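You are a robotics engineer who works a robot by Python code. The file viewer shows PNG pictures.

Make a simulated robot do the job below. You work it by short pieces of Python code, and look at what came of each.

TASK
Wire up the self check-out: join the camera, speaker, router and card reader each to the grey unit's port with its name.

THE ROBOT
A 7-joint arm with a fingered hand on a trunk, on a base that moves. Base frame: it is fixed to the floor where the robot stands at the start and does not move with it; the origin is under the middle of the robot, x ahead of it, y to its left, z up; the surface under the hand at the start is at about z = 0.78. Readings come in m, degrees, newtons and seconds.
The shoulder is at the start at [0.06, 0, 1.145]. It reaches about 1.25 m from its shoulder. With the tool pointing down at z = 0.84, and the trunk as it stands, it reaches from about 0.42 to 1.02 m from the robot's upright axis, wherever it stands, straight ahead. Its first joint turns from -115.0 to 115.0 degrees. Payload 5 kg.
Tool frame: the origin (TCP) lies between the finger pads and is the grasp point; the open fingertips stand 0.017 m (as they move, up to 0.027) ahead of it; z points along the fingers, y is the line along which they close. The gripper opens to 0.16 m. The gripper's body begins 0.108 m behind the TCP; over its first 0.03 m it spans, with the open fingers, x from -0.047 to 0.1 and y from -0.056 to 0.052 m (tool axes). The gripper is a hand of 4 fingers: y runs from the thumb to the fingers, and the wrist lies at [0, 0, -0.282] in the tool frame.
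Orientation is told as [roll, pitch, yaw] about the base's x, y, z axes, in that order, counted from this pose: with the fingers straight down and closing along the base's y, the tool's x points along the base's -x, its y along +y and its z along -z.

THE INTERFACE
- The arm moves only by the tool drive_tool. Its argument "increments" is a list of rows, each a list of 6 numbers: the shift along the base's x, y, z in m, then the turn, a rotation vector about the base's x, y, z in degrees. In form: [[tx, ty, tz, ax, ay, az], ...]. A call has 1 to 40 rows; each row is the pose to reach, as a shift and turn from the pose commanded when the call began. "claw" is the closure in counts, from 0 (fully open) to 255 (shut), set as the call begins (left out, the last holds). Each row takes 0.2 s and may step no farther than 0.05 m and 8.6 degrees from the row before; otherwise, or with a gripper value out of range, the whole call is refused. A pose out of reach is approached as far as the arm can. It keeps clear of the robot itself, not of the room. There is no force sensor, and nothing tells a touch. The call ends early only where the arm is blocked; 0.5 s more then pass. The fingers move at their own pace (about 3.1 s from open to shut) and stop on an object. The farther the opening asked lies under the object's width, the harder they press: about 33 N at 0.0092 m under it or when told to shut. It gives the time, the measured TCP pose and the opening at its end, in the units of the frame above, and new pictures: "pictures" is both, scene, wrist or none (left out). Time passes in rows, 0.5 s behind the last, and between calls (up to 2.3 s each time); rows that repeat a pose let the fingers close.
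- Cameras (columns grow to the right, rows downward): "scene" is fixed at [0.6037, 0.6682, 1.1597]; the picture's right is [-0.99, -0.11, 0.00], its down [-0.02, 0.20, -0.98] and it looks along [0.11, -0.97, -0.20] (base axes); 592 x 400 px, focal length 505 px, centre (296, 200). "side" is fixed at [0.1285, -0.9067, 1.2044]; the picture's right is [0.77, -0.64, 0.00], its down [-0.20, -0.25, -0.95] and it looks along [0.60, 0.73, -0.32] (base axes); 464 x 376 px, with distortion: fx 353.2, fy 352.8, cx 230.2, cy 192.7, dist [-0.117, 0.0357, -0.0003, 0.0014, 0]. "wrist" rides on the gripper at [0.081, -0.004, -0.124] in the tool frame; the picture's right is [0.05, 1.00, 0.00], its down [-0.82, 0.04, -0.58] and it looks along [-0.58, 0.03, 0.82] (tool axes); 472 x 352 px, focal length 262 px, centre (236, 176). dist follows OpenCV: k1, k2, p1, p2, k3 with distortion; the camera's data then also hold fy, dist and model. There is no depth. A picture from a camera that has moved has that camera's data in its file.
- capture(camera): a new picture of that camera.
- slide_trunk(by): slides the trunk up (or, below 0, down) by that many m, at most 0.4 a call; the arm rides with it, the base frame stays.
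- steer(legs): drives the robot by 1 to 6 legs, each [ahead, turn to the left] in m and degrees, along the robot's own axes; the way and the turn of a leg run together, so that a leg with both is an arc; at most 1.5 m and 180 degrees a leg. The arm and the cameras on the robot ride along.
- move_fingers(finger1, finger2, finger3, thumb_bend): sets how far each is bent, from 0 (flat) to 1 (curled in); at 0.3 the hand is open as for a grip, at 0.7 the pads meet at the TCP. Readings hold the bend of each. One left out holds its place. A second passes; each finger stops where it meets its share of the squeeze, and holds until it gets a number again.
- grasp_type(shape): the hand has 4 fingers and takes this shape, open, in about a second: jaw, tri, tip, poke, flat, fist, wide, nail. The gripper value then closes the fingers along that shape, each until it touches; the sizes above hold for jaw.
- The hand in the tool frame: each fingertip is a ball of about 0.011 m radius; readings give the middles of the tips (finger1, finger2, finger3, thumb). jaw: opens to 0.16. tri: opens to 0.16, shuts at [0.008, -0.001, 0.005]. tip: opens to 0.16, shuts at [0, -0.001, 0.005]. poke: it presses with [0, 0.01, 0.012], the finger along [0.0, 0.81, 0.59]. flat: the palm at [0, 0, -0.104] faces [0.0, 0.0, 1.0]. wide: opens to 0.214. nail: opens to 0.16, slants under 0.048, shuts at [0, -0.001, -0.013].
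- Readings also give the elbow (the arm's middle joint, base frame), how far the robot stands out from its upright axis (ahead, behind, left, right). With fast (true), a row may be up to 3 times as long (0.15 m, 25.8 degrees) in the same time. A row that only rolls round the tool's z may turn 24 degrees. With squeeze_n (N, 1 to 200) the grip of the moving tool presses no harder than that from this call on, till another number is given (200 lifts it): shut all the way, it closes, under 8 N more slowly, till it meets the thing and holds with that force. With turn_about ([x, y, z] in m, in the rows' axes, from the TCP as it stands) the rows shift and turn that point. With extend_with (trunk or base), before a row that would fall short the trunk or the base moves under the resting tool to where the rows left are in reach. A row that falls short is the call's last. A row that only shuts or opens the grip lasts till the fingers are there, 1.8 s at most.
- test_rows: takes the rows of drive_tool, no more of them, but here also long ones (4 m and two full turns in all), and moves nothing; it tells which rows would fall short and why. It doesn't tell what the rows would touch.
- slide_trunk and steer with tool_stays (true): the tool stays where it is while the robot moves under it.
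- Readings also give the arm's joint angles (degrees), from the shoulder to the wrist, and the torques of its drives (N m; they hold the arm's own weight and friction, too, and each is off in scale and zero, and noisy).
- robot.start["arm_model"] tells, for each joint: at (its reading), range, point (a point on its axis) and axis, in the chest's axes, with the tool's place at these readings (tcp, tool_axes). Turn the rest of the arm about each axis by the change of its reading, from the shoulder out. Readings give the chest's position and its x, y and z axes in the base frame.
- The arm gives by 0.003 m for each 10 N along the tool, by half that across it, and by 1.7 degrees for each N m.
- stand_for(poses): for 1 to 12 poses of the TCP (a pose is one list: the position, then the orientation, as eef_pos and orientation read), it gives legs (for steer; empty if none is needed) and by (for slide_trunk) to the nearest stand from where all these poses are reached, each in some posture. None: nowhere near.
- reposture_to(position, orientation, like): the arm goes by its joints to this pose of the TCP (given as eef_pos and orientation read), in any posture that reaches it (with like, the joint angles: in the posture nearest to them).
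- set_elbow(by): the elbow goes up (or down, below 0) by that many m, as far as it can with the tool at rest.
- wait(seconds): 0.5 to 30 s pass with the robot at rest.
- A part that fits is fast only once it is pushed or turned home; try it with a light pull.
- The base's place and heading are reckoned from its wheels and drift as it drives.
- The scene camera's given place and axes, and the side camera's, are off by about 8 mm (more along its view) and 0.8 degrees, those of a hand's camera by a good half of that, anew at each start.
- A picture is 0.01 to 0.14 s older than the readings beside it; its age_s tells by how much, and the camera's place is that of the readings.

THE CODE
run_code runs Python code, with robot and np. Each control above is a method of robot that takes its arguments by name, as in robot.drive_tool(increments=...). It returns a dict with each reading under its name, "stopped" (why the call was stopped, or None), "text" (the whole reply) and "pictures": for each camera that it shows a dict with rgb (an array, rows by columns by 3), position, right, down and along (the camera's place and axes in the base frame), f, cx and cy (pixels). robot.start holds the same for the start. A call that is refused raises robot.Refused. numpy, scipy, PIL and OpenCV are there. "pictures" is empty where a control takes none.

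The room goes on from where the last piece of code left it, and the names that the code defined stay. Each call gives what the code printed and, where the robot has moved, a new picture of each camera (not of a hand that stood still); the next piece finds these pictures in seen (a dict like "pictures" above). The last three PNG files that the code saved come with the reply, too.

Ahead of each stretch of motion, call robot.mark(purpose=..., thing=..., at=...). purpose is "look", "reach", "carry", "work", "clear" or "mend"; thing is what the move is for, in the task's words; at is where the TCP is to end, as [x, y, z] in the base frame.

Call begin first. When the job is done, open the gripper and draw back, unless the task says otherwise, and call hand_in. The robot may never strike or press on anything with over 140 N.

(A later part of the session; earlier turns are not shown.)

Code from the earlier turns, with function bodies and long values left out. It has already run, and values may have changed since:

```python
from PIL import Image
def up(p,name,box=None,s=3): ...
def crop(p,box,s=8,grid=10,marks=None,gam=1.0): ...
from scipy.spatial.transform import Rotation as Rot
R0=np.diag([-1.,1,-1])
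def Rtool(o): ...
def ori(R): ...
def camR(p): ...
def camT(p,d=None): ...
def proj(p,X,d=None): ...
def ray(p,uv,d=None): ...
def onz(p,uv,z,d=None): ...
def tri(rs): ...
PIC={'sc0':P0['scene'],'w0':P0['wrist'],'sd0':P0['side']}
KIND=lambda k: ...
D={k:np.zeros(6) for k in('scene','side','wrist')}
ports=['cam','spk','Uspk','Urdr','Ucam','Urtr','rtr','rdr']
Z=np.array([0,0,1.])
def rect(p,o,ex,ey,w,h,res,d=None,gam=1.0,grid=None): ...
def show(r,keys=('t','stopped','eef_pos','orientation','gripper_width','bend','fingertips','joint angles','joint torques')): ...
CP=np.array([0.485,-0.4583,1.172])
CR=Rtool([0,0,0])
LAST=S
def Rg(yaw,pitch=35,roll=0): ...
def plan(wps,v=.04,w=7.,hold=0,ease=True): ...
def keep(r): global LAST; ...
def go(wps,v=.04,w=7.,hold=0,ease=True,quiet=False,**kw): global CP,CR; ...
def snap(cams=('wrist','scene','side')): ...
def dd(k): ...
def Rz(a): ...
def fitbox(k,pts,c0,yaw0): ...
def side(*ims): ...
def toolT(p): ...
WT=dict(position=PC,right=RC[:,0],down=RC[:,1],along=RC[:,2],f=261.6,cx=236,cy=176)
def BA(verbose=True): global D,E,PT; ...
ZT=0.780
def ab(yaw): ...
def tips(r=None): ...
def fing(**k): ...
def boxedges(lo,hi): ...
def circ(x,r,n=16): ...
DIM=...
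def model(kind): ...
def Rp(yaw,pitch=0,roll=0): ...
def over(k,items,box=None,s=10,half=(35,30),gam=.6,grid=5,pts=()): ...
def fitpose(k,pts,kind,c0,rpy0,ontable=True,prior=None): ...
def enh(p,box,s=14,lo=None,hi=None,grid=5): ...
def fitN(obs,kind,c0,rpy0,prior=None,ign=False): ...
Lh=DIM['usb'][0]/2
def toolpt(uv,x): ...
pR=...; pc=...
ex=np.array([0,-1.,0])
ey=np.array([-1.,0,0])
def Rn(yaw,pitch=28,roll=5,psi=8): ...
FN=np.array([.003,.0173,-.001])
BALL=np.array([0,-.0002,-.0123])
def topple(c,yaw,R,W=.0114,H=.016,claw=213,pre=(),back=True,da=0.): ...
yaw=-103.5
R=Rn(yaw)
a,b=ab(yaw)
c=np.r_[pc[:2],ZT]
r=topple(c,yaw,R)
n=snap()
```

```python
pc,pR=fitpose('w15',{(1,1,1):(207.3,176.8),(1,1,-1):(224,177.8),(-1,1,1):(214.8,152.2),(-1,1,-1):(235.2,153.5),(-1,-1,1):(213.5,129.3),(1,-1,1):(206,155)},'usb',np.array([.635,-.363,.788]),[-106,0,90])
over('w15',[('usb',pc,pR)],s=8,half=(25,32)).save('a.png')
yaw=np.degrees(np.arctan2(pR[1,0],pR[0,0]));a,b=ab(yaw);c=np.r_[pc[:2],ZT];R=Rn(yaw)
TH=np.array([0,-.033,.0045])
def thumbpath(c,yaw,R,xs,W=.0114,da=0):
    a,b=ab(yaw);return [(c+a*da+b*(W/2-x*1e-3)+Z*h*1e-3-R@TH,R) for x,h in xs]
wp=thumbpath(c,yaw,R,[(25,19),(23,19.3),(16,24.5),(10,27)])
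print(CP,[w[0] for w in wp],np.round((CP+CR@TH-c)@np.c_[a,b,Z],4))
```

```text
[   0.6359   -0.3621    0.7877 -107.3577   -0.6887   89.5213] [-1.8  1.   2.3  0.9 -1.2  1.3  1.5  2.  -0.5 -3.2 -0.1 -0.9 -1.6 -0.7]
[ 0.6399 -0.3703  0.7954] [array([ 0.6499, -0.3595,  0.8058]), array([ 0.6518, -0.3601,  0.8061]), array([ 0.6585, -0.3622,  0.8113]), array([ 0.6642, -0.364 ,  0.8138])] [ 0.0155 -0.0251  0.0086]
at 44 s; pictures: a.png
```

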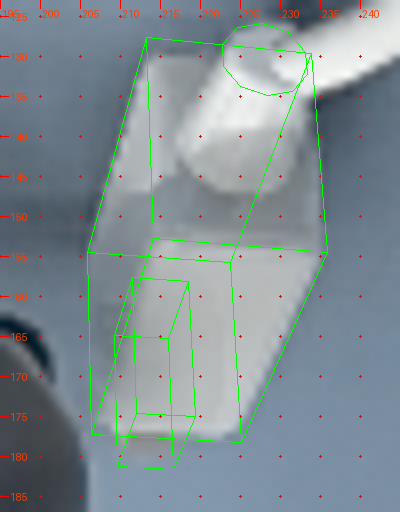

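```python
robot.mark(purpose='work',thing='white cable plug: tip it onto its broad side',at=list(wp[-1][0]))
go(wp[:1],v=.008,quiet=True)
fing(thumb_bend=0.6)
r=go(wp[1:],v=.0035,hold=0);print((tips()-c)@np.c_[a,b,Z]);n=snap()
up(PIC['w%d'%n],'a.png',(150,90,330,210),5)
```

```text
46.6 0.1335 [0.01, 0.68, 0.03, 0.61] [[0.0297, 0.1251, -0.0149], [0.0001, 0.0238, -0.0106], [-0.0304, 0.1206, -0.0122], [-0.0004, -0.0202, -0.0073]] [0.6503, -0.359, 0.8051] [5.4, -28.1, -101.6]
{'t': 48.2, 'stopped': None, 'eef_pos': [0.6645, -0.365, 0.814], 'orientation': [5.4, -28.1, -101.6], 'gripper_width': 0.134, 'bend': [0.01, 0.68, 0.03, 0.61], 'fingertips': [[0.0297, 0.1251, -0.0149], [0.0001, 0.0238, -0.0106], [-0.0304, 0.1206, -0.0122], [0.0, -0.0212, -0.0071]], 'joint angles': [-2.2, 52.2, -30.4, 105.2, -11.9, 19.0, 5.5], 'joint torques': [0.66, -41.61, -13.74, -9.88, -0.2, -0.58, -0.47]}
rows 7 err mm [ 0.3 -1.   0.2] deg [-0.16  0.27  0.29]
[[-0.0566  0.1468  0.0435]
 [-0.0141  0.0502  0.0452]
 [-0.002   0.1481  0.069 ]
 [-0.0059  0.0063  0.0385]]
snap 16
at 48 s; pictures: scene, wrist, side, a.png
```

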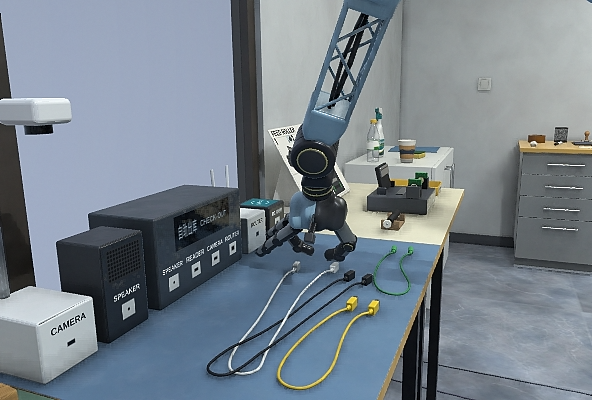

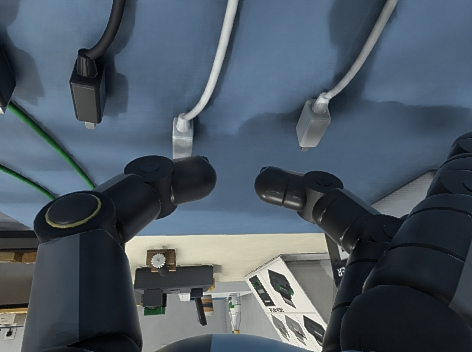

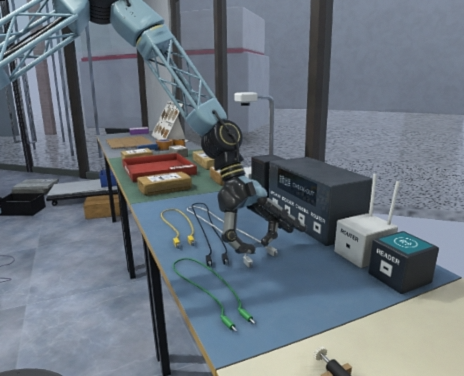

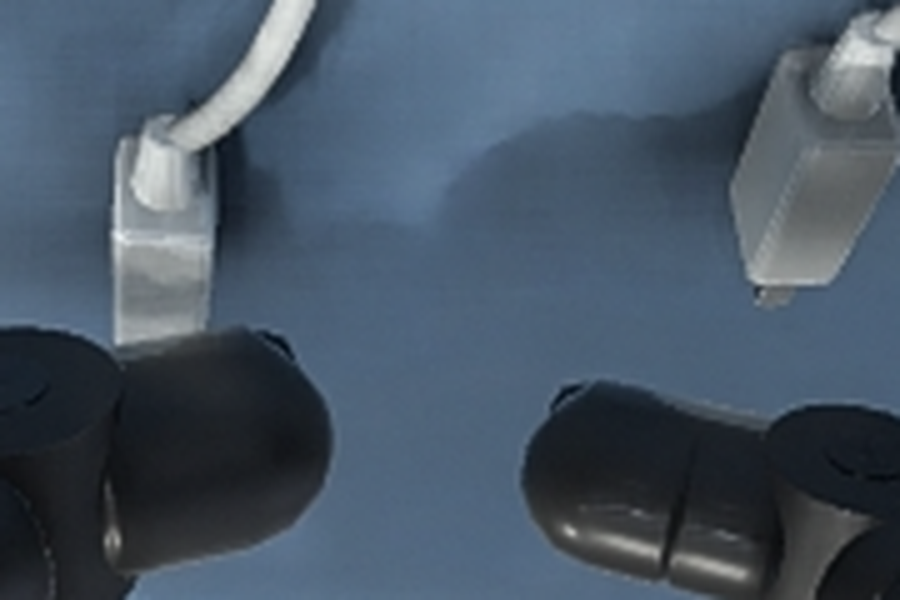

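```python
go([(CP+Z*.005,R)],v=.005,quiet=True)
fing(thumb_bend=0.5);print((tips()-c)@np.c_[a,b,Z])
```

```text
50.2 0.1511 [0.01, 0.68, 0.03, 0.45] [[0.0297, 0.1251, -0.0149], [0.0001, 0.0238, -0.0106], [-0.0304, 0.1206, -0.0122], [0.0001, -0.0382, -0.006]] [0.6637, -0.3639, 0.8202] [5.4, -28.1, -101.6]
[[-0.0574  0.1457  0.0497]
 [-0.0149  0.0491  0.0514]
 [-0.0028  0.147   0.0752]
 [-0.0039 -0.0114  0.0423]]
at 50 s; pictures: scene, wrist, side
```

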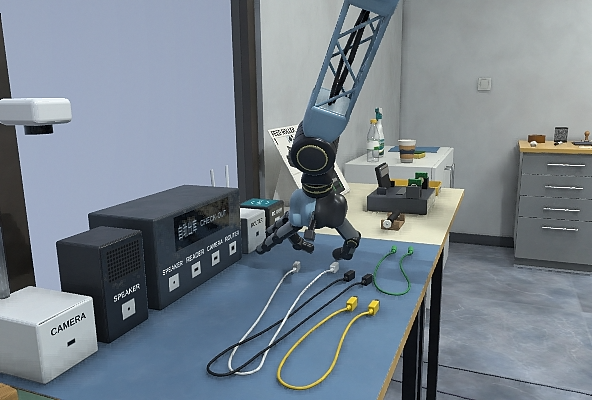

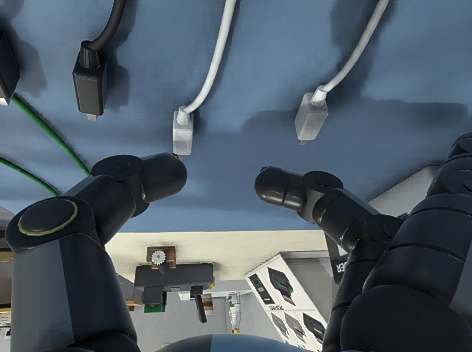

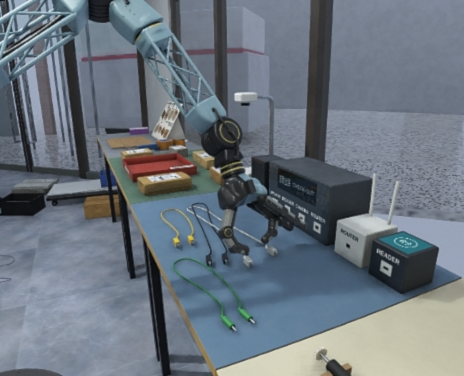

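```python
R=Rn(yaw,28,11,4);TH=np.array([0,-.039,.004])
wp=thumbpath(c,yaw,R,[(25.5,30)])
r=go(wp,v=.005,w=2.5,claw=172,hold=1);print((tips()-c)@np.c_[a,b,Z])
```

```text
{'t': 51.6, 'stopped': None, 'eef_pos': [0.654, -0.3634, 0.8223], 'orientation': [12.4, -27.3, -108.9], 'gripper_width': 0.0508, 'bend': [0.01, 0.6, 0.03, 0.47], 'fingertips': [[0.0297, 0.1251, -0.0149], [0.0, 0.0364, -0.0087], [-0.0304, 0.1206, -0.0122], [-0.0004, -0.0379, -0.0113]], 'joint angles': [-4.8, 51.3, -33.5, 109.6, -9.7, 12.7, 10.1], 'joint torques': [0.31, -40.78, -14.32, -11.06, -0.32, -0.71, -0.51]}
rows 6 err mm [-0.  -0.4  1.4] deg [ 0.14 -0.03  0.24]
[[-0.0463  0.1379  0.0655]
 [-0.0107  0.0516  0.0568]
 [ 0.0086  0.1326  0.0898]
 [-0.0062 -0.0217  0.0451]]
at 52 s; pictures: scene, wrist, side
```

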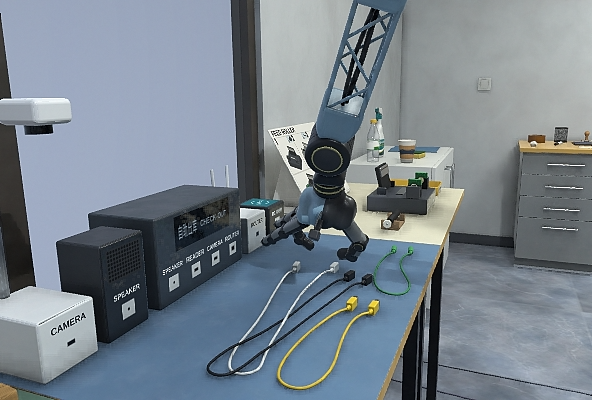

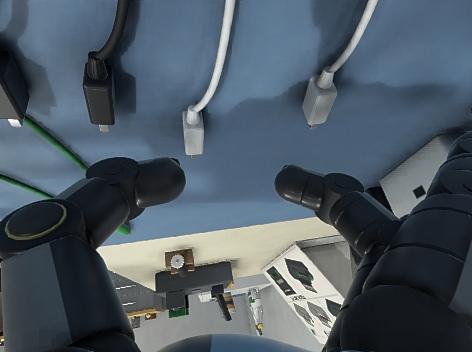

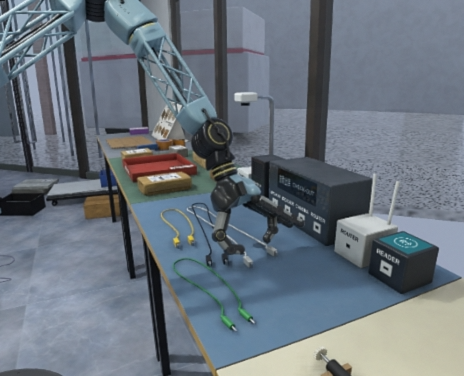

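```python
TH=np.array([0,-.064,.002])
wp=thumbpath(c,yaw,R,[(26,32)])
r=go(wp,v=.005,claw=92,hold=1);print((tips()-c)@np.c_[a,b,Z])
```

```text
{'t': 53.2, 'stopped': None, 'eef_pos': [0.6781, -0.3706, 0.8265], 'orientation': [12.2, -27.5, -108.9], 'gripper_width': 0.0979, 'bend': [0.01, 0.45, 0.03, 0.46], 'fingertips': [[0.0297, 0.1251, -0.0149], [0.0, 0.0609, 0.0058], [-0.0295, 0.1225, -0.0123], [0.0006, -0.064, 0.0041]], 'joint angles': [-3.6, 51.9, -32.5, 105.6, -9.6, 15.6, 9.6], 'joint torques': [0.99, -42.99, -14.84, -10.66, -0.3, -0.78, -0.45]}
rows 8 err mm [ 0.6 -1.1  0.6] deg [0.01 0.2  0.15]
[[-0.0465  0.1631  0.0692]
 [-0.0061  0.1037  0.0529]
 [ 0.0074  0.1597  0.0937]
 [ 0.0014 -0.019   0.0307]]
at 53 s; pictures: scene, wrist, side
```

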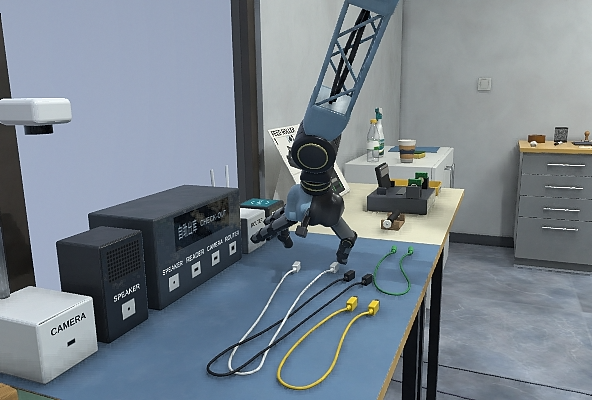

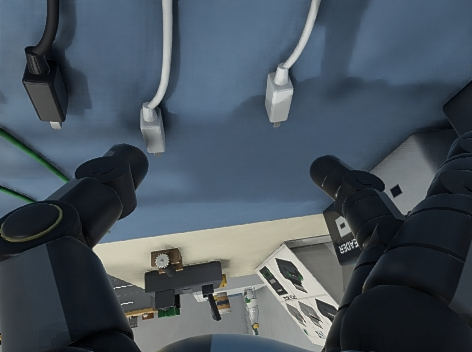

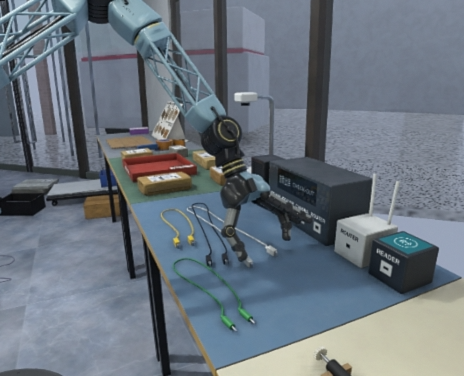

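```python
TH=np.array([0,-.064,.0041])
wp=thumbpath(c,yaw,R,[(25,19.3),(22.5,19.5),(16,24.5),(10,27)],da=-.002)
r=go(wp,v=[.008,.004,.0035,.0035]);print((tips()-c)@np.c_[a,b,Z]);n=snap()
up(PIC['w%d'%n],'a.png',(70,90,250,210),5)
```

```text
{'t': 55.0, 'stopped': None, 'eef_pos': [0.6947, -0.3717, 0.8223], 'orientation': [12.2, -27.6, -108.8], 'gripper_width': 0.0979, 'bend': [0.01, 0.45, 0.03, 0.46], 'fingertips': [[0.0297, 0.1251, -0.0149], [0.0, 0.0609, 0.0058], [-0.0295, 0.1225, -0.0123], [0.0006, -0.064, 0.0041]], 'joint angles': [-3.1, 53.0, -31.9, 103.2, -9.3, 16.9, 9.5], 'joint torques': [0.95, -43.11, -14.3, -10.17, -0.24, -0.72, -0.57]}
rows 8 err mm [ 1.4 -0.3 -0.5] deg [-0.09  0.23  0.25]
[[-0.0507  0.1792  0.0649]
 [-0.0102  0.1198  0.0487]
 [ 0.0032  0.1759  0.0896]
 [-0.0023 -0.0028  0.0265]]
snap 17
at 55 s; pictures: scene, wrist, side, a.png
```

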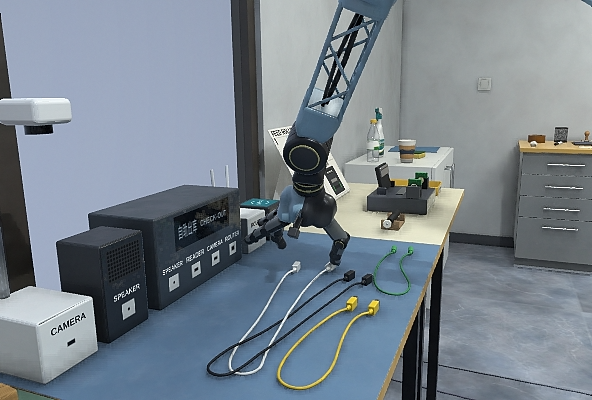

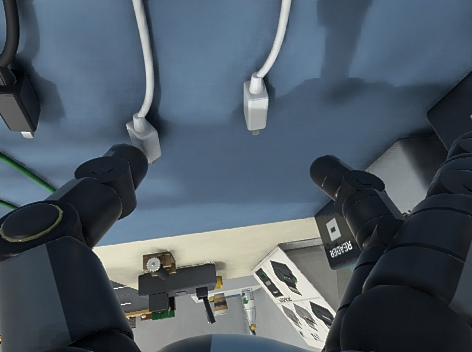

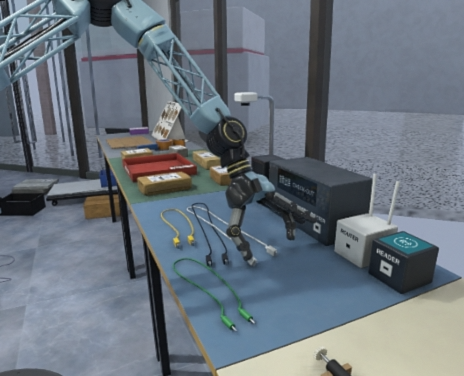

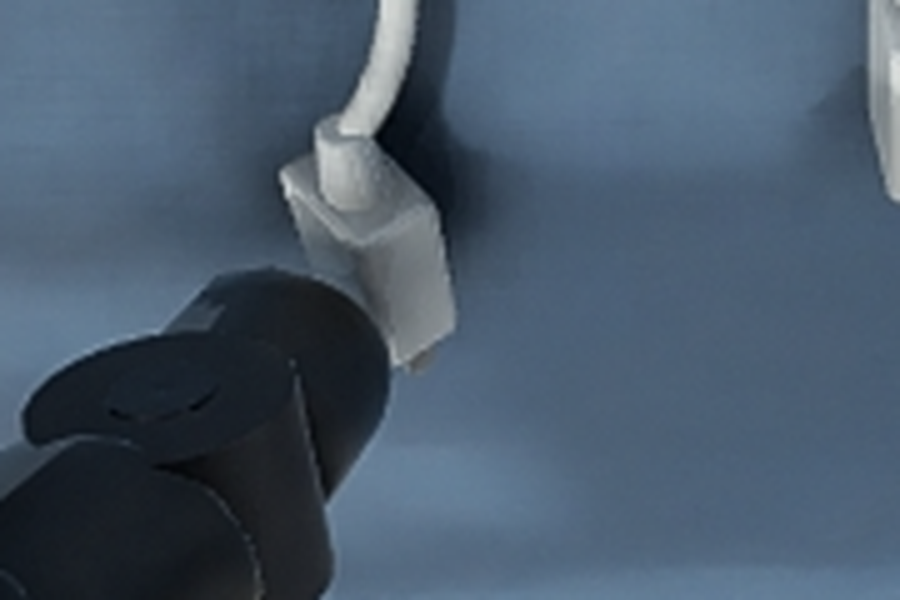

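```python
wp=thumbpath(c,yaw,R,[(6,26.2),(2,25),(-2,23.9),(-4,23.4)],da=-.002)
r=go(wp,v=.003,hold=0);print((tips()-c)@np.c_[a,b,Z]);n=snap()
up(PIC['w%d'%n],'a.png',(70,90,250,210),5)
```

```text
{'t': 56.9, 'stopped': None, 'eef_pos': [0.7065, -0.3758, 0.8204], 'orientation': [12.1, -27.5, -108.6], 'gripper_width': 0.098, 'bend': [0.01, 0.45, 0.03, 0.46], 'fingertips': [[0.0297, 0.1251, -0.0149], [0.0, 0.0609, 0.0058], [-0.0295, 0.1225, -0.0123], [0.0006, -0.064, 0.0041]], 'joint angles': [-2.3, 54.0, -31.3, 100.7, -9.1, 18.4, 9.3], 'joint torques': [0.07, -43.61, -14.51, -10.56, -0.14, -0.96, -0.5]}
rows 7 err mm [-0.1 -0.3  1.2] deg [0.04 0.28 0.41]
[[-0.0506  0.1916  0.0629]
 [-0.0099  0.1323  0.0467]
 [ 0.0033  0.1885  0.0875]
 [-0.0018  0.0096  0.0247]]
snap 18
at 57 s; pictures: scene, wrist, side, a.png
```

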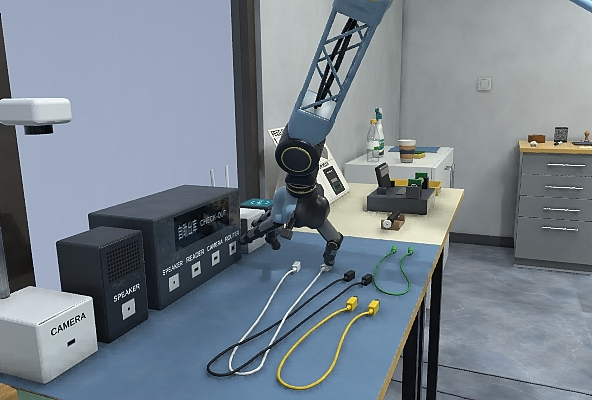

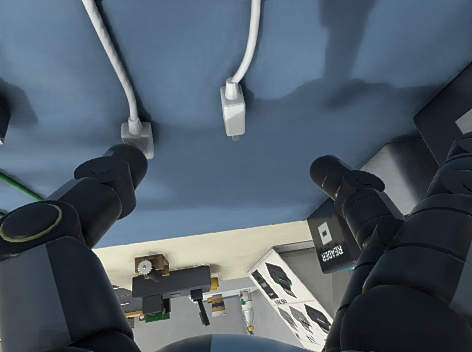

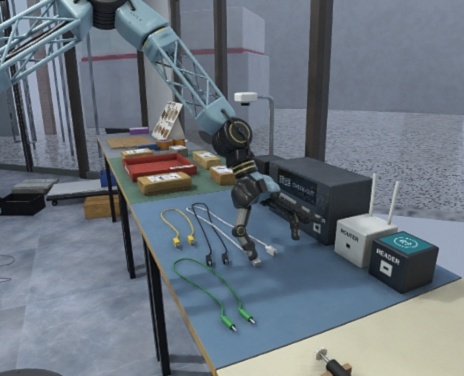

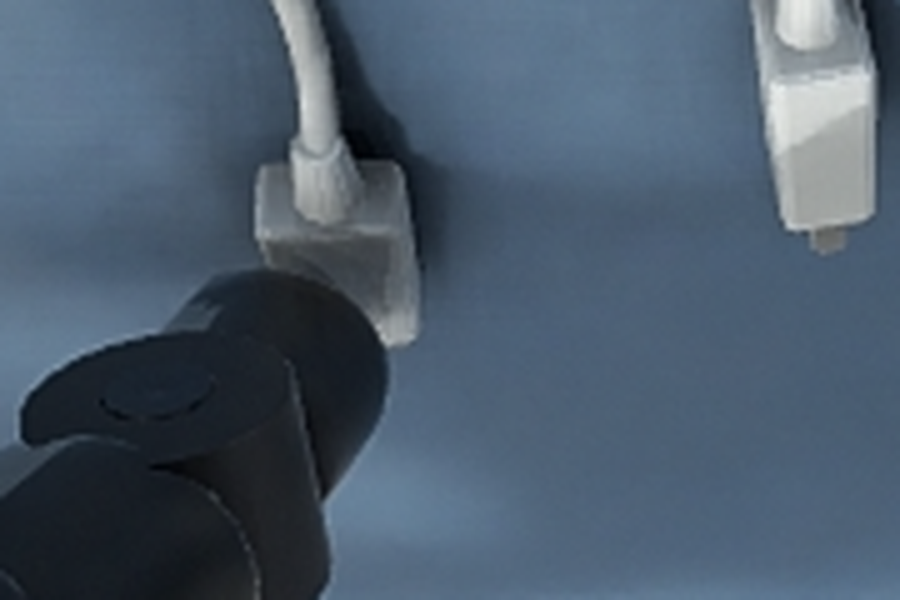

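```python
pc,pR=fitpose('w18',{(1,1,1):(153.5,159),(-1,1,1):(149.5,135.5),(-1,-1,1):(121,135.5),(-1,1,-1):(150.5,121.5),(-1,-1,-1):(121.5,122.3)},'usb',c+b*.0137+Z*.0057,[yaw,0,0])
def setplug(pc,pR):
    global yaw,a,b,c
    yaw=np.degrees(np.arctan2(pR[1,0],pR[0,0]));a,b=ab(yaw);c=np.r_[pc[:2],ZT]
setplug(pc,pR);Rq=R;R=Rn(yaw)
robot.mark(purpose='reach',thing='white cable plug for the camera',at=list(c-a*.007+Z*.0135-R@BALL))
r=go([(CP+Z*.009-b*.004,Rq),(c-a*.007+Z*.034-R@BALL,R)],v=[.006,.009],claw=213,hold=1);print((tips()-c)@np.c_[a,b,Z]);n=snap()
over('w%d'%n,[('usb',pc,pR)],s=10,half=(40,35),pts=tips()[[1,3]]).save('a.png')
```

```text
[   0.6537   -0.3703    0.7856 -111.48     -0.057     0.1205] [ 0.3  1.3  0.7  0.8  0.3  1.8 -1.8 -1.1  0.6 -2.5 -0.3 -0.1]
{'t': 59.6, 'stopped': None, 'eef_pos': [0.6565, -0.3712, 0.8032], 'orientation': [5.7, -27.8, -106.0], 'gripper_width': 0.0264, 'bend': [0.01, 0.69, 0.02, 0.53], 'fingertips': [[0.0297, 0.1251, -0.0149], [0.0, 0.024, -0.0115], [-0.0297, 0.1235, -0.0135], [-0.0001, -0.0258, -0.0145]], 'joint angles': [-1.8, 53.5, -30.7, 104.5, -10.0, 19.9, 7.6], 'joint torques': [1.15, -42.13, -15.47, -10.49, -0.26, -0.49, -0.47]}
rows 11 err mm [ 0.4 -1.5  0. ] deg [ 0.07 -0.06  0.15]
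[[-0.0508  0.1216  0.0335]
 [-0.0088  0.0249  0.0354]
 [ 0.0024  0.1252  0.0598]
 [-0.003  -0.0246  0.0337]]
snap 19
at 60 s; pictures: scene, wrist, side, a.png
```

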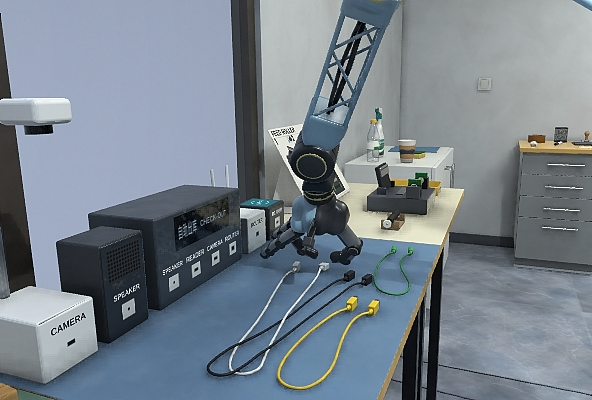

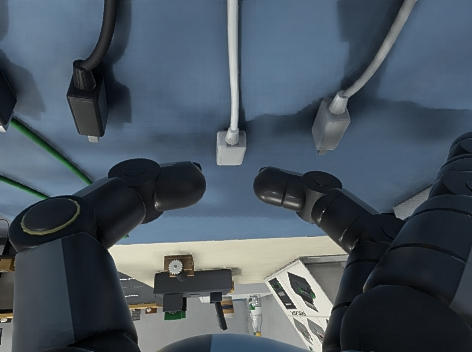

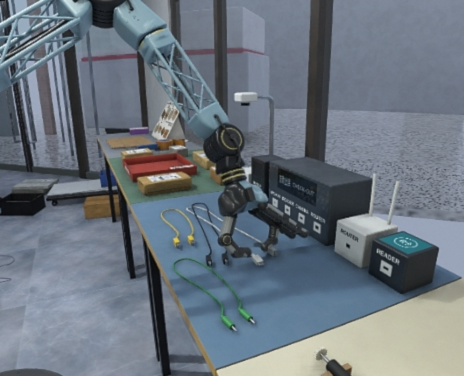

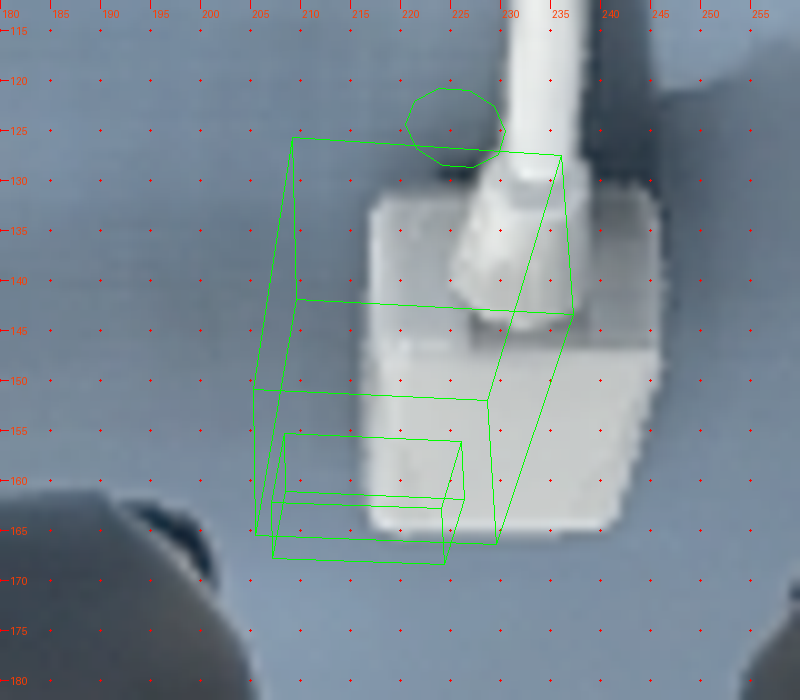

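```python
def ontab(kind):
    hs=np.array(DIM[kind][:3])/2
    return lambda c_,R_:[(c_[2]-np.abs(R_[2])@hs-ZT)/.0003]
pc,pR=fitN({'w19':{(1,1,1):(241.5,165.2),(1,-1,1):(216.7,165.7),(-1,1,1):(246.5,146.6),(-1,-1,1):(217.5,147),(-1,1,-1):(245.7,130),(-1,-1,-1):(217,131),('p',-Lh,0,0):(232,139)}},'usb',pc,[yaw,5,0],prior=ontab('usb'))
n=19;side(over('w19',[('usb',pc,pR)],s=10,half=(25,28)),over('sc19',[('usb',pc,pR)],s=18,half=(14,15)),over('sd19',[('usb',pc,pR)],s=18,half=(14,15))).save('a.png')
```

```text
[   0.6599   -0.371     0.7874 -105.2694    7.4169   -0.1011] sd [0.2 0.7 0.4 0.6 0.7 0.9] [-0.5  0.4  0.9  0.3 -0.4  1.5  1.2  1.4 -1.6 -0.6  0.9 -2.2 -0.5 -0.9  0. ]
at 60 s; pictures: a.png
```

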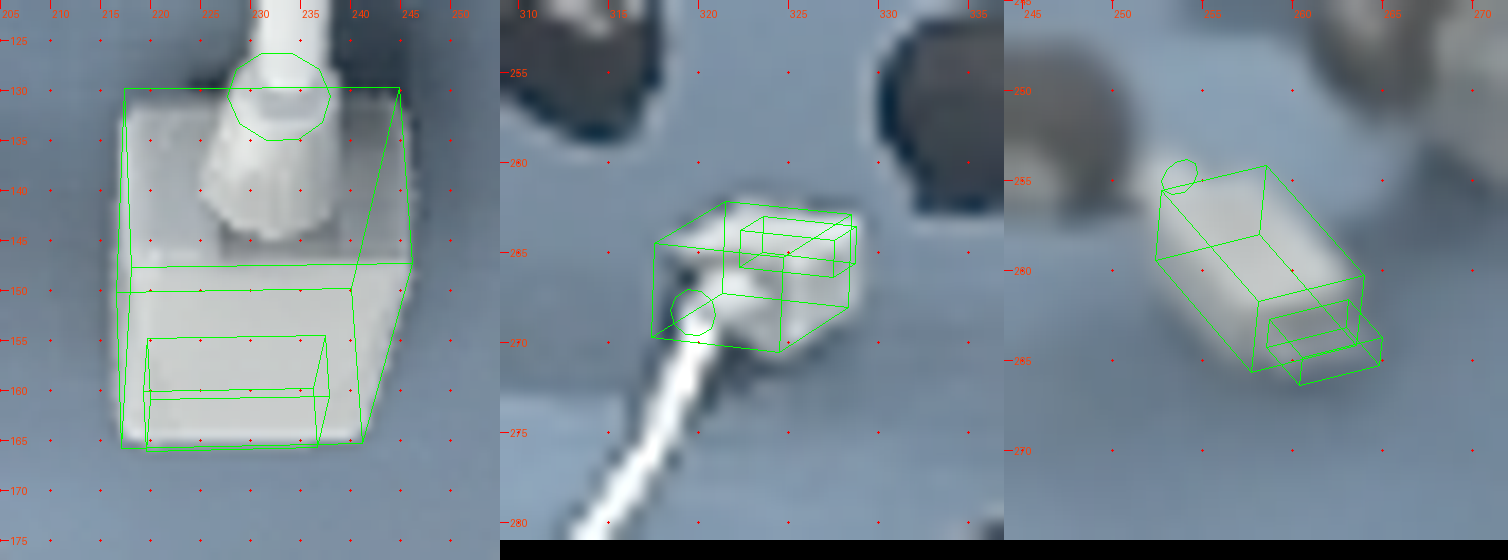

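```python
setplug(pc,pR);R=Rn(yaw)
r=go([(c-a*.007+Z*.024-R@BALL,R),(c-a*.007+Z*.0135-R@BALL,R)],v=.004,claw=218,hold=1,squeeze_n=12);print((tips()-c)@np.c_[a,b,Z]);n=snap()
up(PIC['w%d'%n],'a.png',(130,120,380,230),5)
```

```text
{'t': 61.7, 'stopped': None, 'eef_pos': [0.6627, -0.3703, 0.7863], 'orientation': [6.3, -27.7, -100.4], 'gripper_width': 0.0235, 'bend': [0.01, 0.7, 0.03, 0.55], 'fingertips': [[0.0297, 0.1251, -0.0149], [0.0002, 0.0219, -0.012], [-0.0299, 0.1212, -0.012], [-0.0002, -0.0249, -0.0138]], 'joint angles': [-1.1, 54.6, -29.8, 105.5, -12.0, 14.5, 5.0], 'joint torques': [-0.65, -38.1, -12.06, -7.8, -0.08, -0.43, -0.54]}
rows 9 err mm [ 0.5 -0.1  3.6] deg [ 0.08 -0.59 -0.18]
[[-0.0513  0.1214  0.0178]
 [-0.01    0.0223  0.0189]
 [ 0.0031  0.1225  0.0425]
 [-0.0041 -0.0241  0.0161]]
snap 20
at 62 s; pictures: scene, wrist, side, a.png
```

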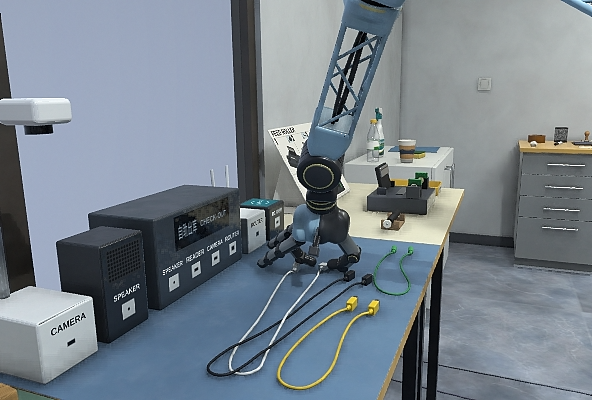

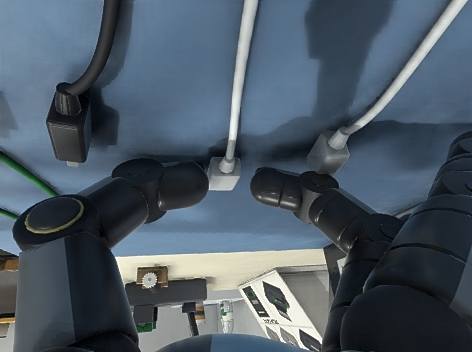

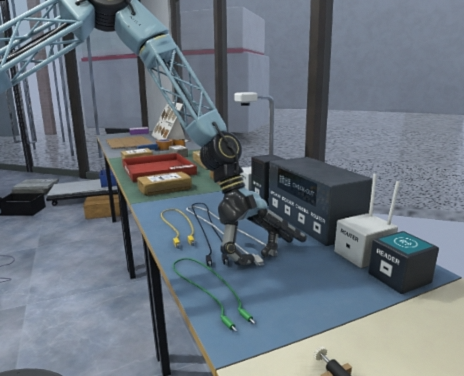

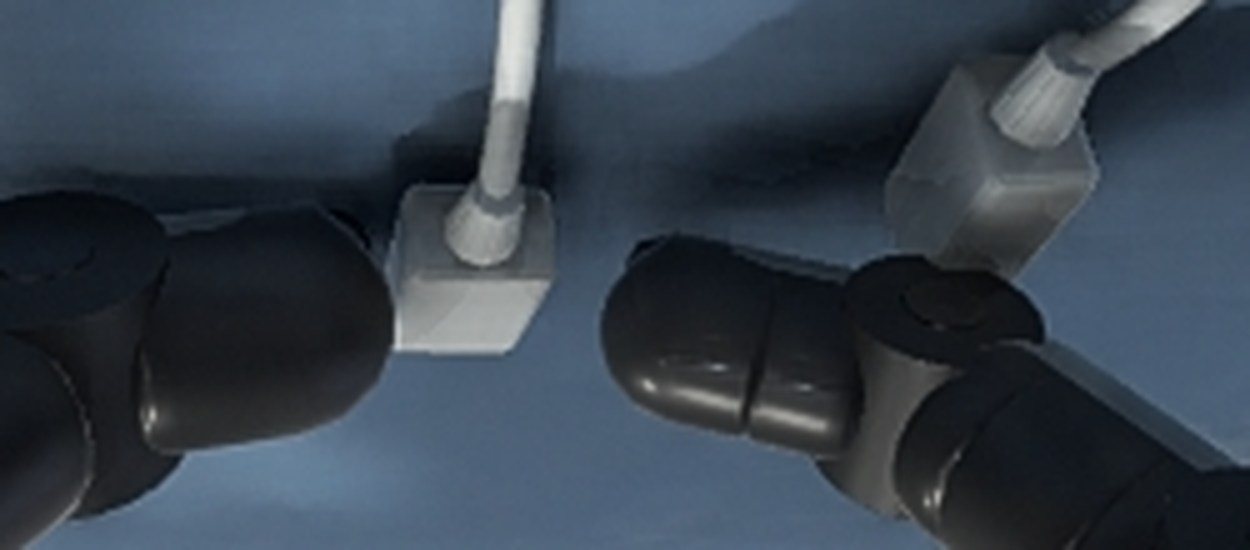

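```python
go([(CP+Z*.003-b*.001,R)],v=.003,quiet=True)
r=go([(CP,R)],hold=2,claw=255,squeeze_n=12);print((tips()-c)@np.c_[a,b,Z]);n=snap()
up(PIC['w%d'%n],'a.png',(170,130,300,215),8)
```

```text
{'t': 64.4, 'stopped': None, 'eef_pos': [0.6631, -0.3692, 0.7875], 'orientation': [6.3, -27.7, -100.3], 'gripper_width': 0.01, 'bend': [0.13, 0.73, 0.2, 0.57], 'fingertips': [[0.0296, 0.1122, -0.0054], [0.0007, 0.014, -0.0124], [-0.0303, 0.1033, 0.001], [0.0002, -0.0187, -0.0146]], 'joint angles': [-1.1, 54.4, -29.7, 105.7, -12.0, 14.6, 4.8], 'joint torques': [0.93, -39.58, -13.53, -6.79, -0.23, -0.09, -0.55]}
rows 3 err mm [1.9 0.7 1.8] deg [ 0.08 -0.59 -0.08]
[[-0.0465  0.1101  0.0094]
 [-0.0107  0.0145  0.0194]
 [ 0.0104  0.1069  0.0307]
 [-0.0068 -0.018   0.0184]]
snap 21
at 64 s; pictures: scene, wrist, side, a.png
```

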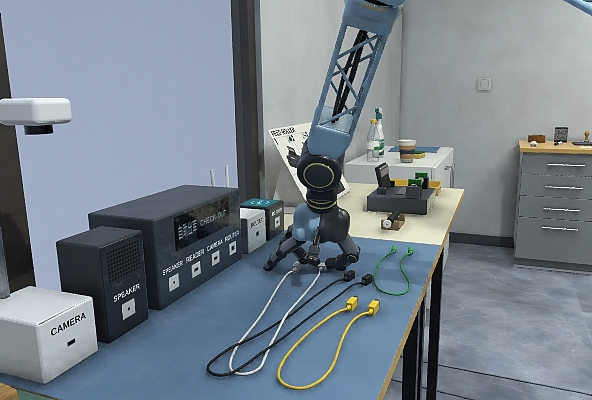

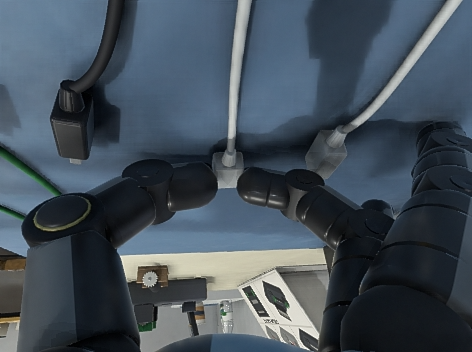

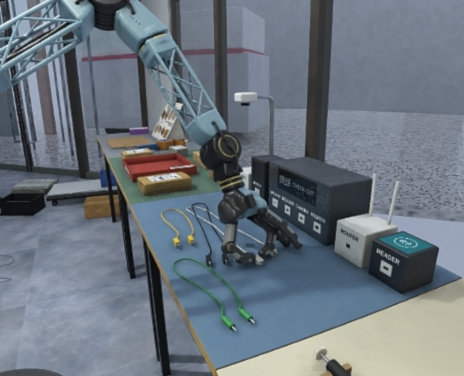

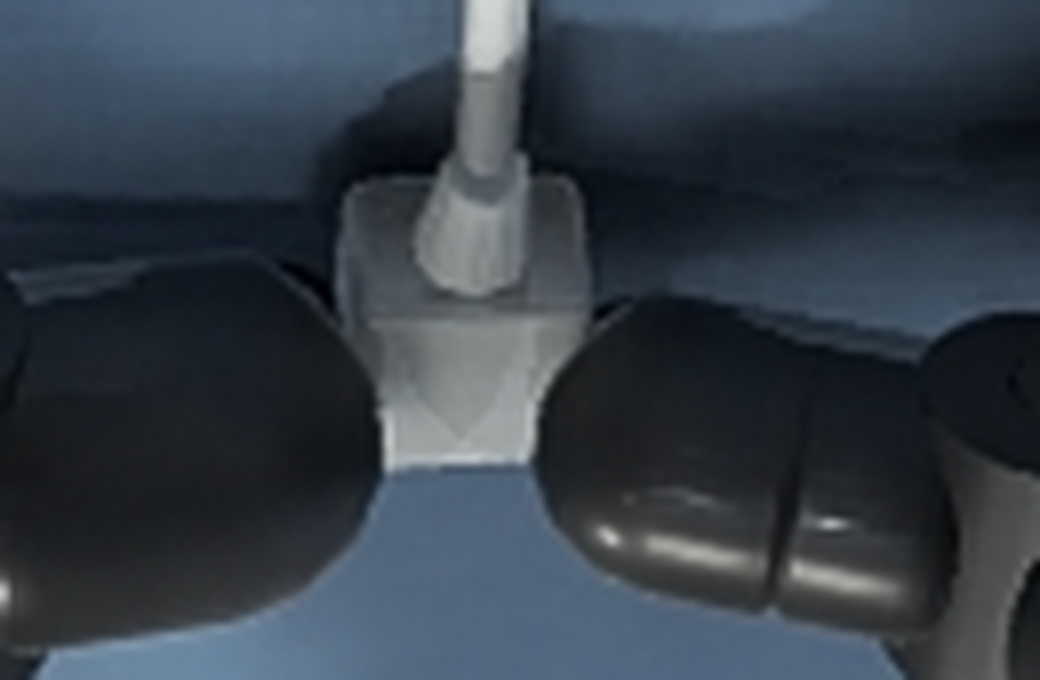

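```python
robot.mark(purpose='carry',thing='white cable plug to the camera',at=[0.965,0.06,0.82])
r=go([(CP+Z*.025,R)],v=.007);n=snap()
up(PIC['w%d'%n],'a.png',(170,130,300,215),8)
```

```text
{'t': 66.1, 'stopped': None, 'eef_pos': [0.6628, -0.3707, 0.81], 'orientation': [5.6, -27.9, -100.0], 'gripper_width': 0.0087, 'bend': [0.25, 0.73, 0.25, 0.58], 'fingertips': [[0.0297, 0.0971, 0.0038], [0.0007, 0.0138, -0.0122], [-0.0302, 0.0966, 0.004], [0.0002, -0.0187, -0.0146]], 'joint angles': [-1.2, 52.1, -30.0, 106.0, -12.5, 16.9, 3.9], 'joint torques': [0.88, -42.26, -14.5, -10.41, -0.19, -0.59, -0.32]}
rows 6 err mm [ 1.6 -0.8 -0.7] deg [-0.01  0.05 -0.1 ]
snap 22
at 66 s; pictures: scene, wrist, side, a.png
```

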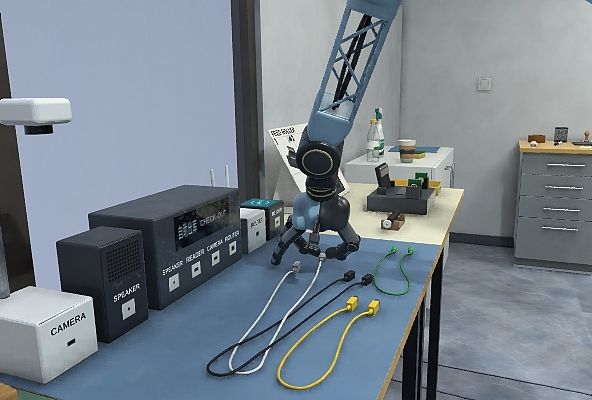

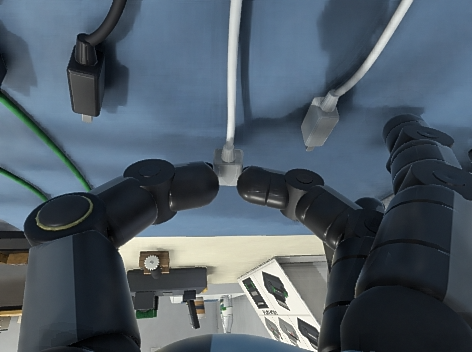

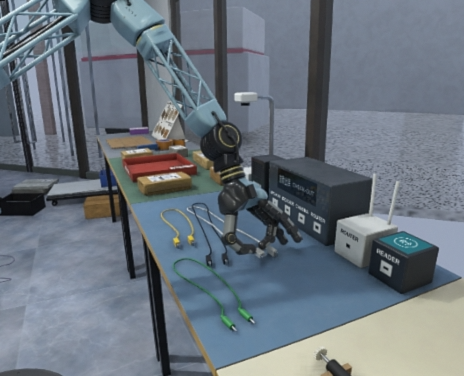

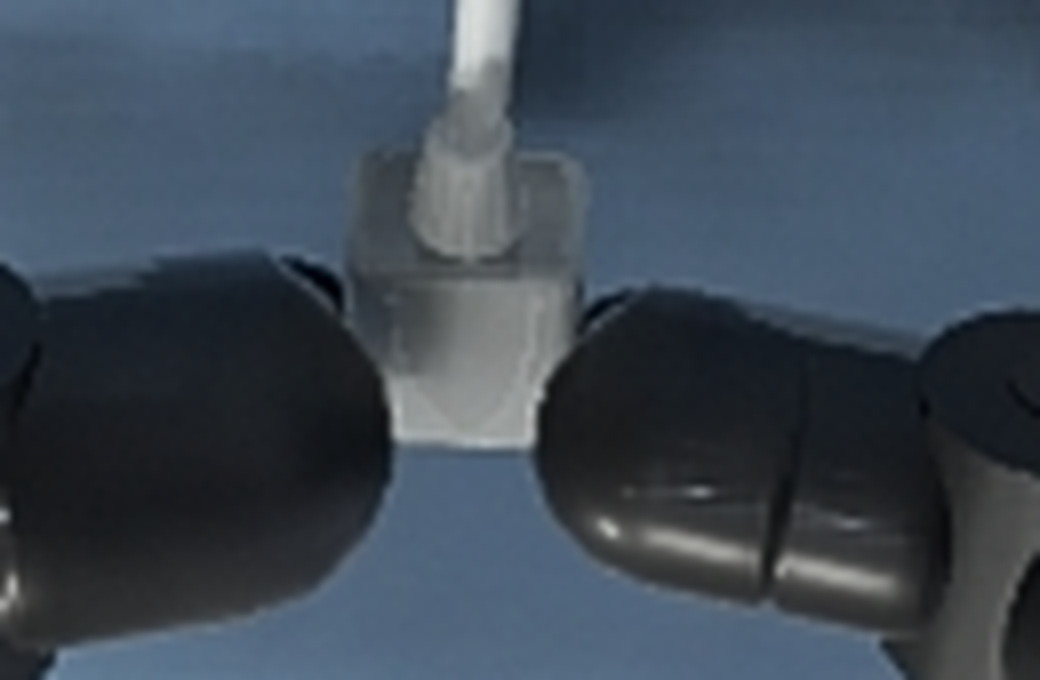

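```python
side(enh(PIC['w22'],(205,135,255,195),14,35,130),enh(PIC['sc22'],(308,240,338,270),14),enh(PIC['sd22'],(245,238,275,268),14)).save('a.png')
```

```text
at 66 s; pictures: a.png
```

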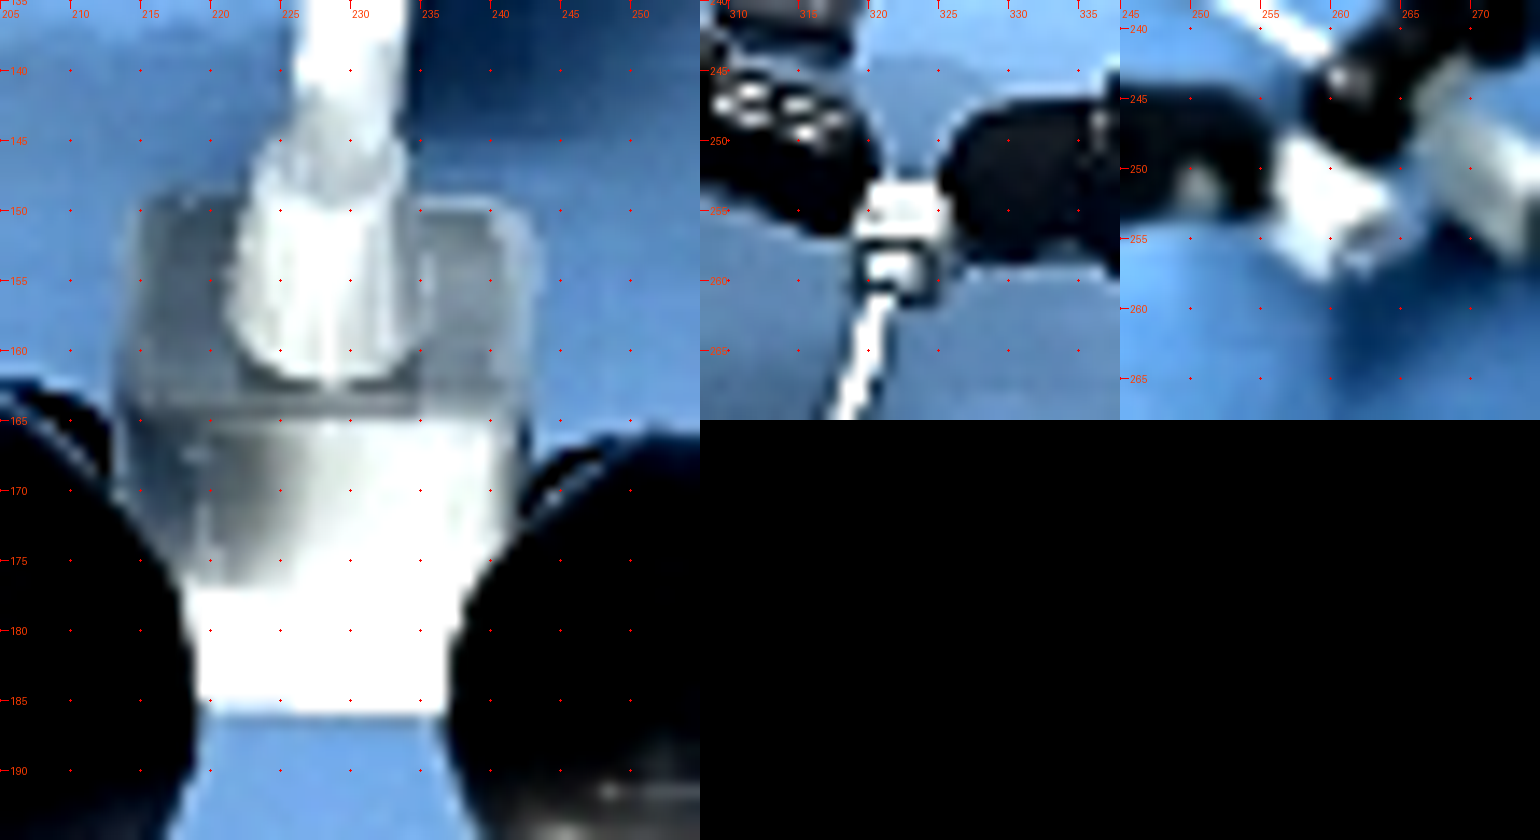

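```python
hc,hR=fitN({'w22':{(-1,1,-1):(243.3,149.3),(-1,-1,-1):(214.2,148.5),(-1,1,1):(242.9,164.8),(-1,-1,1):(212.9,164),(1,0,1):(None,186.1),('p',-Lh-.009,0,0):(228.8,145.8),('p',-Lh,0,0):(228.1,156.6),(-.2,1,1):(241,None)},'sc22':{(-1,0,0):(321.8,259.3),(1,0,1):(None,252.7)},'sd22':{(1,0,0):(262,255.3)}},'usb',c+Z*.03,[-100,0,3])
def inhand(k,hc,hR):
    Rt,pt=toolT(PIC[k]);return Rt.T@(hc-pt),Rt.T@hR
HC,HR=inhand('w22',hc,hR);print(HC,ori(HR.T))
def tip_in_plug(t): return (np.array(t)-HC)@HR
print(tip_in_plug(LAST['fingertips']),tip_in_plug([[-.03,.1245,-.0145],[.03,.1255,-.0155]]))
side(over('w22',[('usb',hc,hR)],s=10,half=(25,28)),over('sc22',[('usb',hc,hR)],s=18,half=(14,15)),over('sd22',[('usb',hc,hR)],s=18,half=(14,15))).save('a.png')
```

```text
[  0.6598  -0.373    0.8066 -97.9578  -1.9667   4.3621] sd [0.3 0.9 0.5 1.1 0.8 1. ] [-1.6 -1.7  0.7 -2.4 -0.8  1.1  1.1  0.5  1.8 -0.1  1.9  0.4 -0.9  0.3  0.2  0.9  0.5  0.5 -0.3]
[ 0.0001 -0.0018  0.0044] [  0.5736 -25.9587   0.0631]
[[-0.0275  0.0989 -0.0115]
 [-0.0079  0.0154  0.0148]
 [ 0.0265  0.0984  0.0145]
 [-0.0084 -0.0171  0.0169]] [[ 0.0181  0.1261  0.0313]
 [-0.0363  0.1271  0.0059]]
at 66 s; pictures: a.png
```

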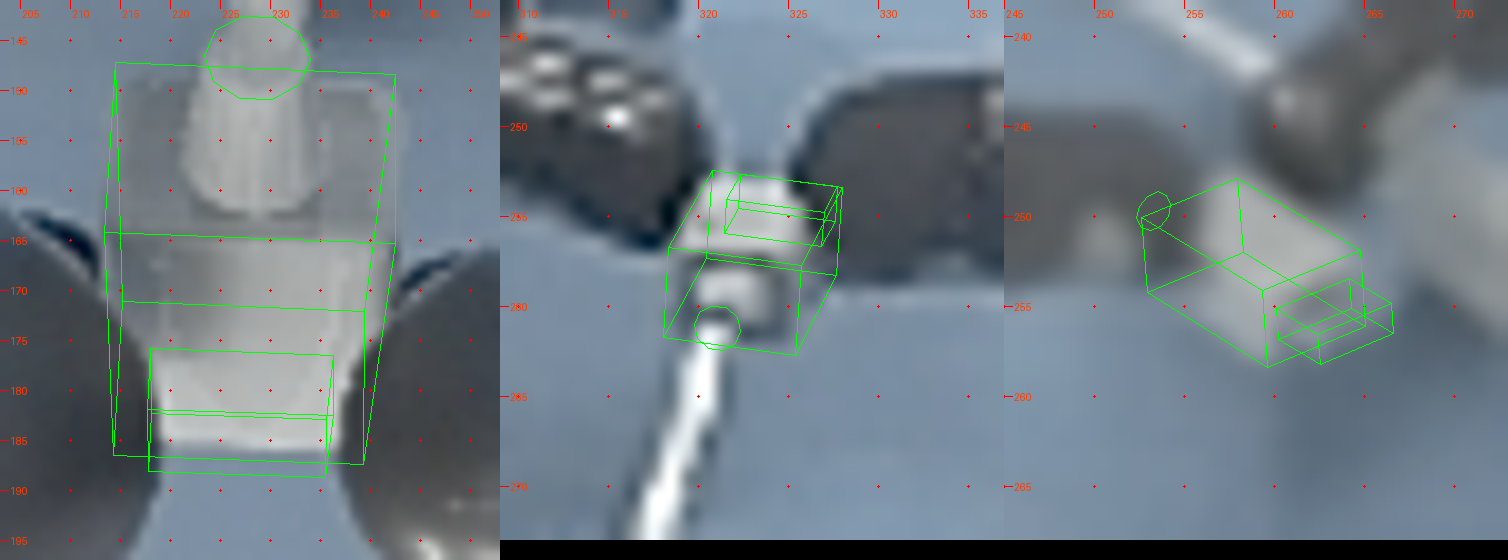

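```python
DIM['usb']=(.027,.016,.0112,.0075,.012,.0045)
Q=np.array([PT[n] for n in ports]);t=Q[0]-Q[-1];t[2]=0;T=t/np.linalg.norm(t);N=np.array([T[1],-T[0],0]);NY=np.degrees(np.arctan2(N[1],N[0]));print(NY)
for uv in((220,185.5),(236,183),(210,176)):
    q=onz(PIC['sd0'],uv,.78,D['side']);print(q,(q-PT['cam'])@np.c_[N,T])
def hand_for(pc_,pR_): 
    Rt=pR_@HR.T;return pc_-Rt@HC,Rt
def at_port(name,gap,dt=0,dz=0,kind='usb',dyaw=0,dpitch=0):
    """gap: from the housing's front to the face"""
    Rr=Rp(NY+dyaw,dpitch,0);return hand_for(PT[name]-N*gap+T*dt+Z*dz-Rr[:,0]*DIM[kind][0]/2,Rr)
wp=[hand_for(np.array([.70,-.33,.865]),Rp(-90)),hand_for(np.array([.79,-.16,.89]),Rp(-55)),hand_for(np.array([.885,.04,.86]),Rp(-22)),at_port('cam',.04)]
print(robot.test_rows(increments=plan(wp+[at_port('cam',0)],v=.03,w=5))['text'])
```

```text
-16.173951175208906
[0.9886 0.1907 0.78  ] [-0.0398  0.1311]
[1.0609 0.1731 0.78  ] [0.0345 0.1343]
[1.047  0.3372 0.78  ] [-0.0245  0.288 ]
every row is in reach
fingertips at the last pose, as now bent (base frame): [[0.978, 0.16, 0.808], [0.975, 0.074, 0.835], [1.03, 0.145, 0.834], [0.965, 0.043, 0.836]]
at 66 s; pictures: scene, wrist, side
```

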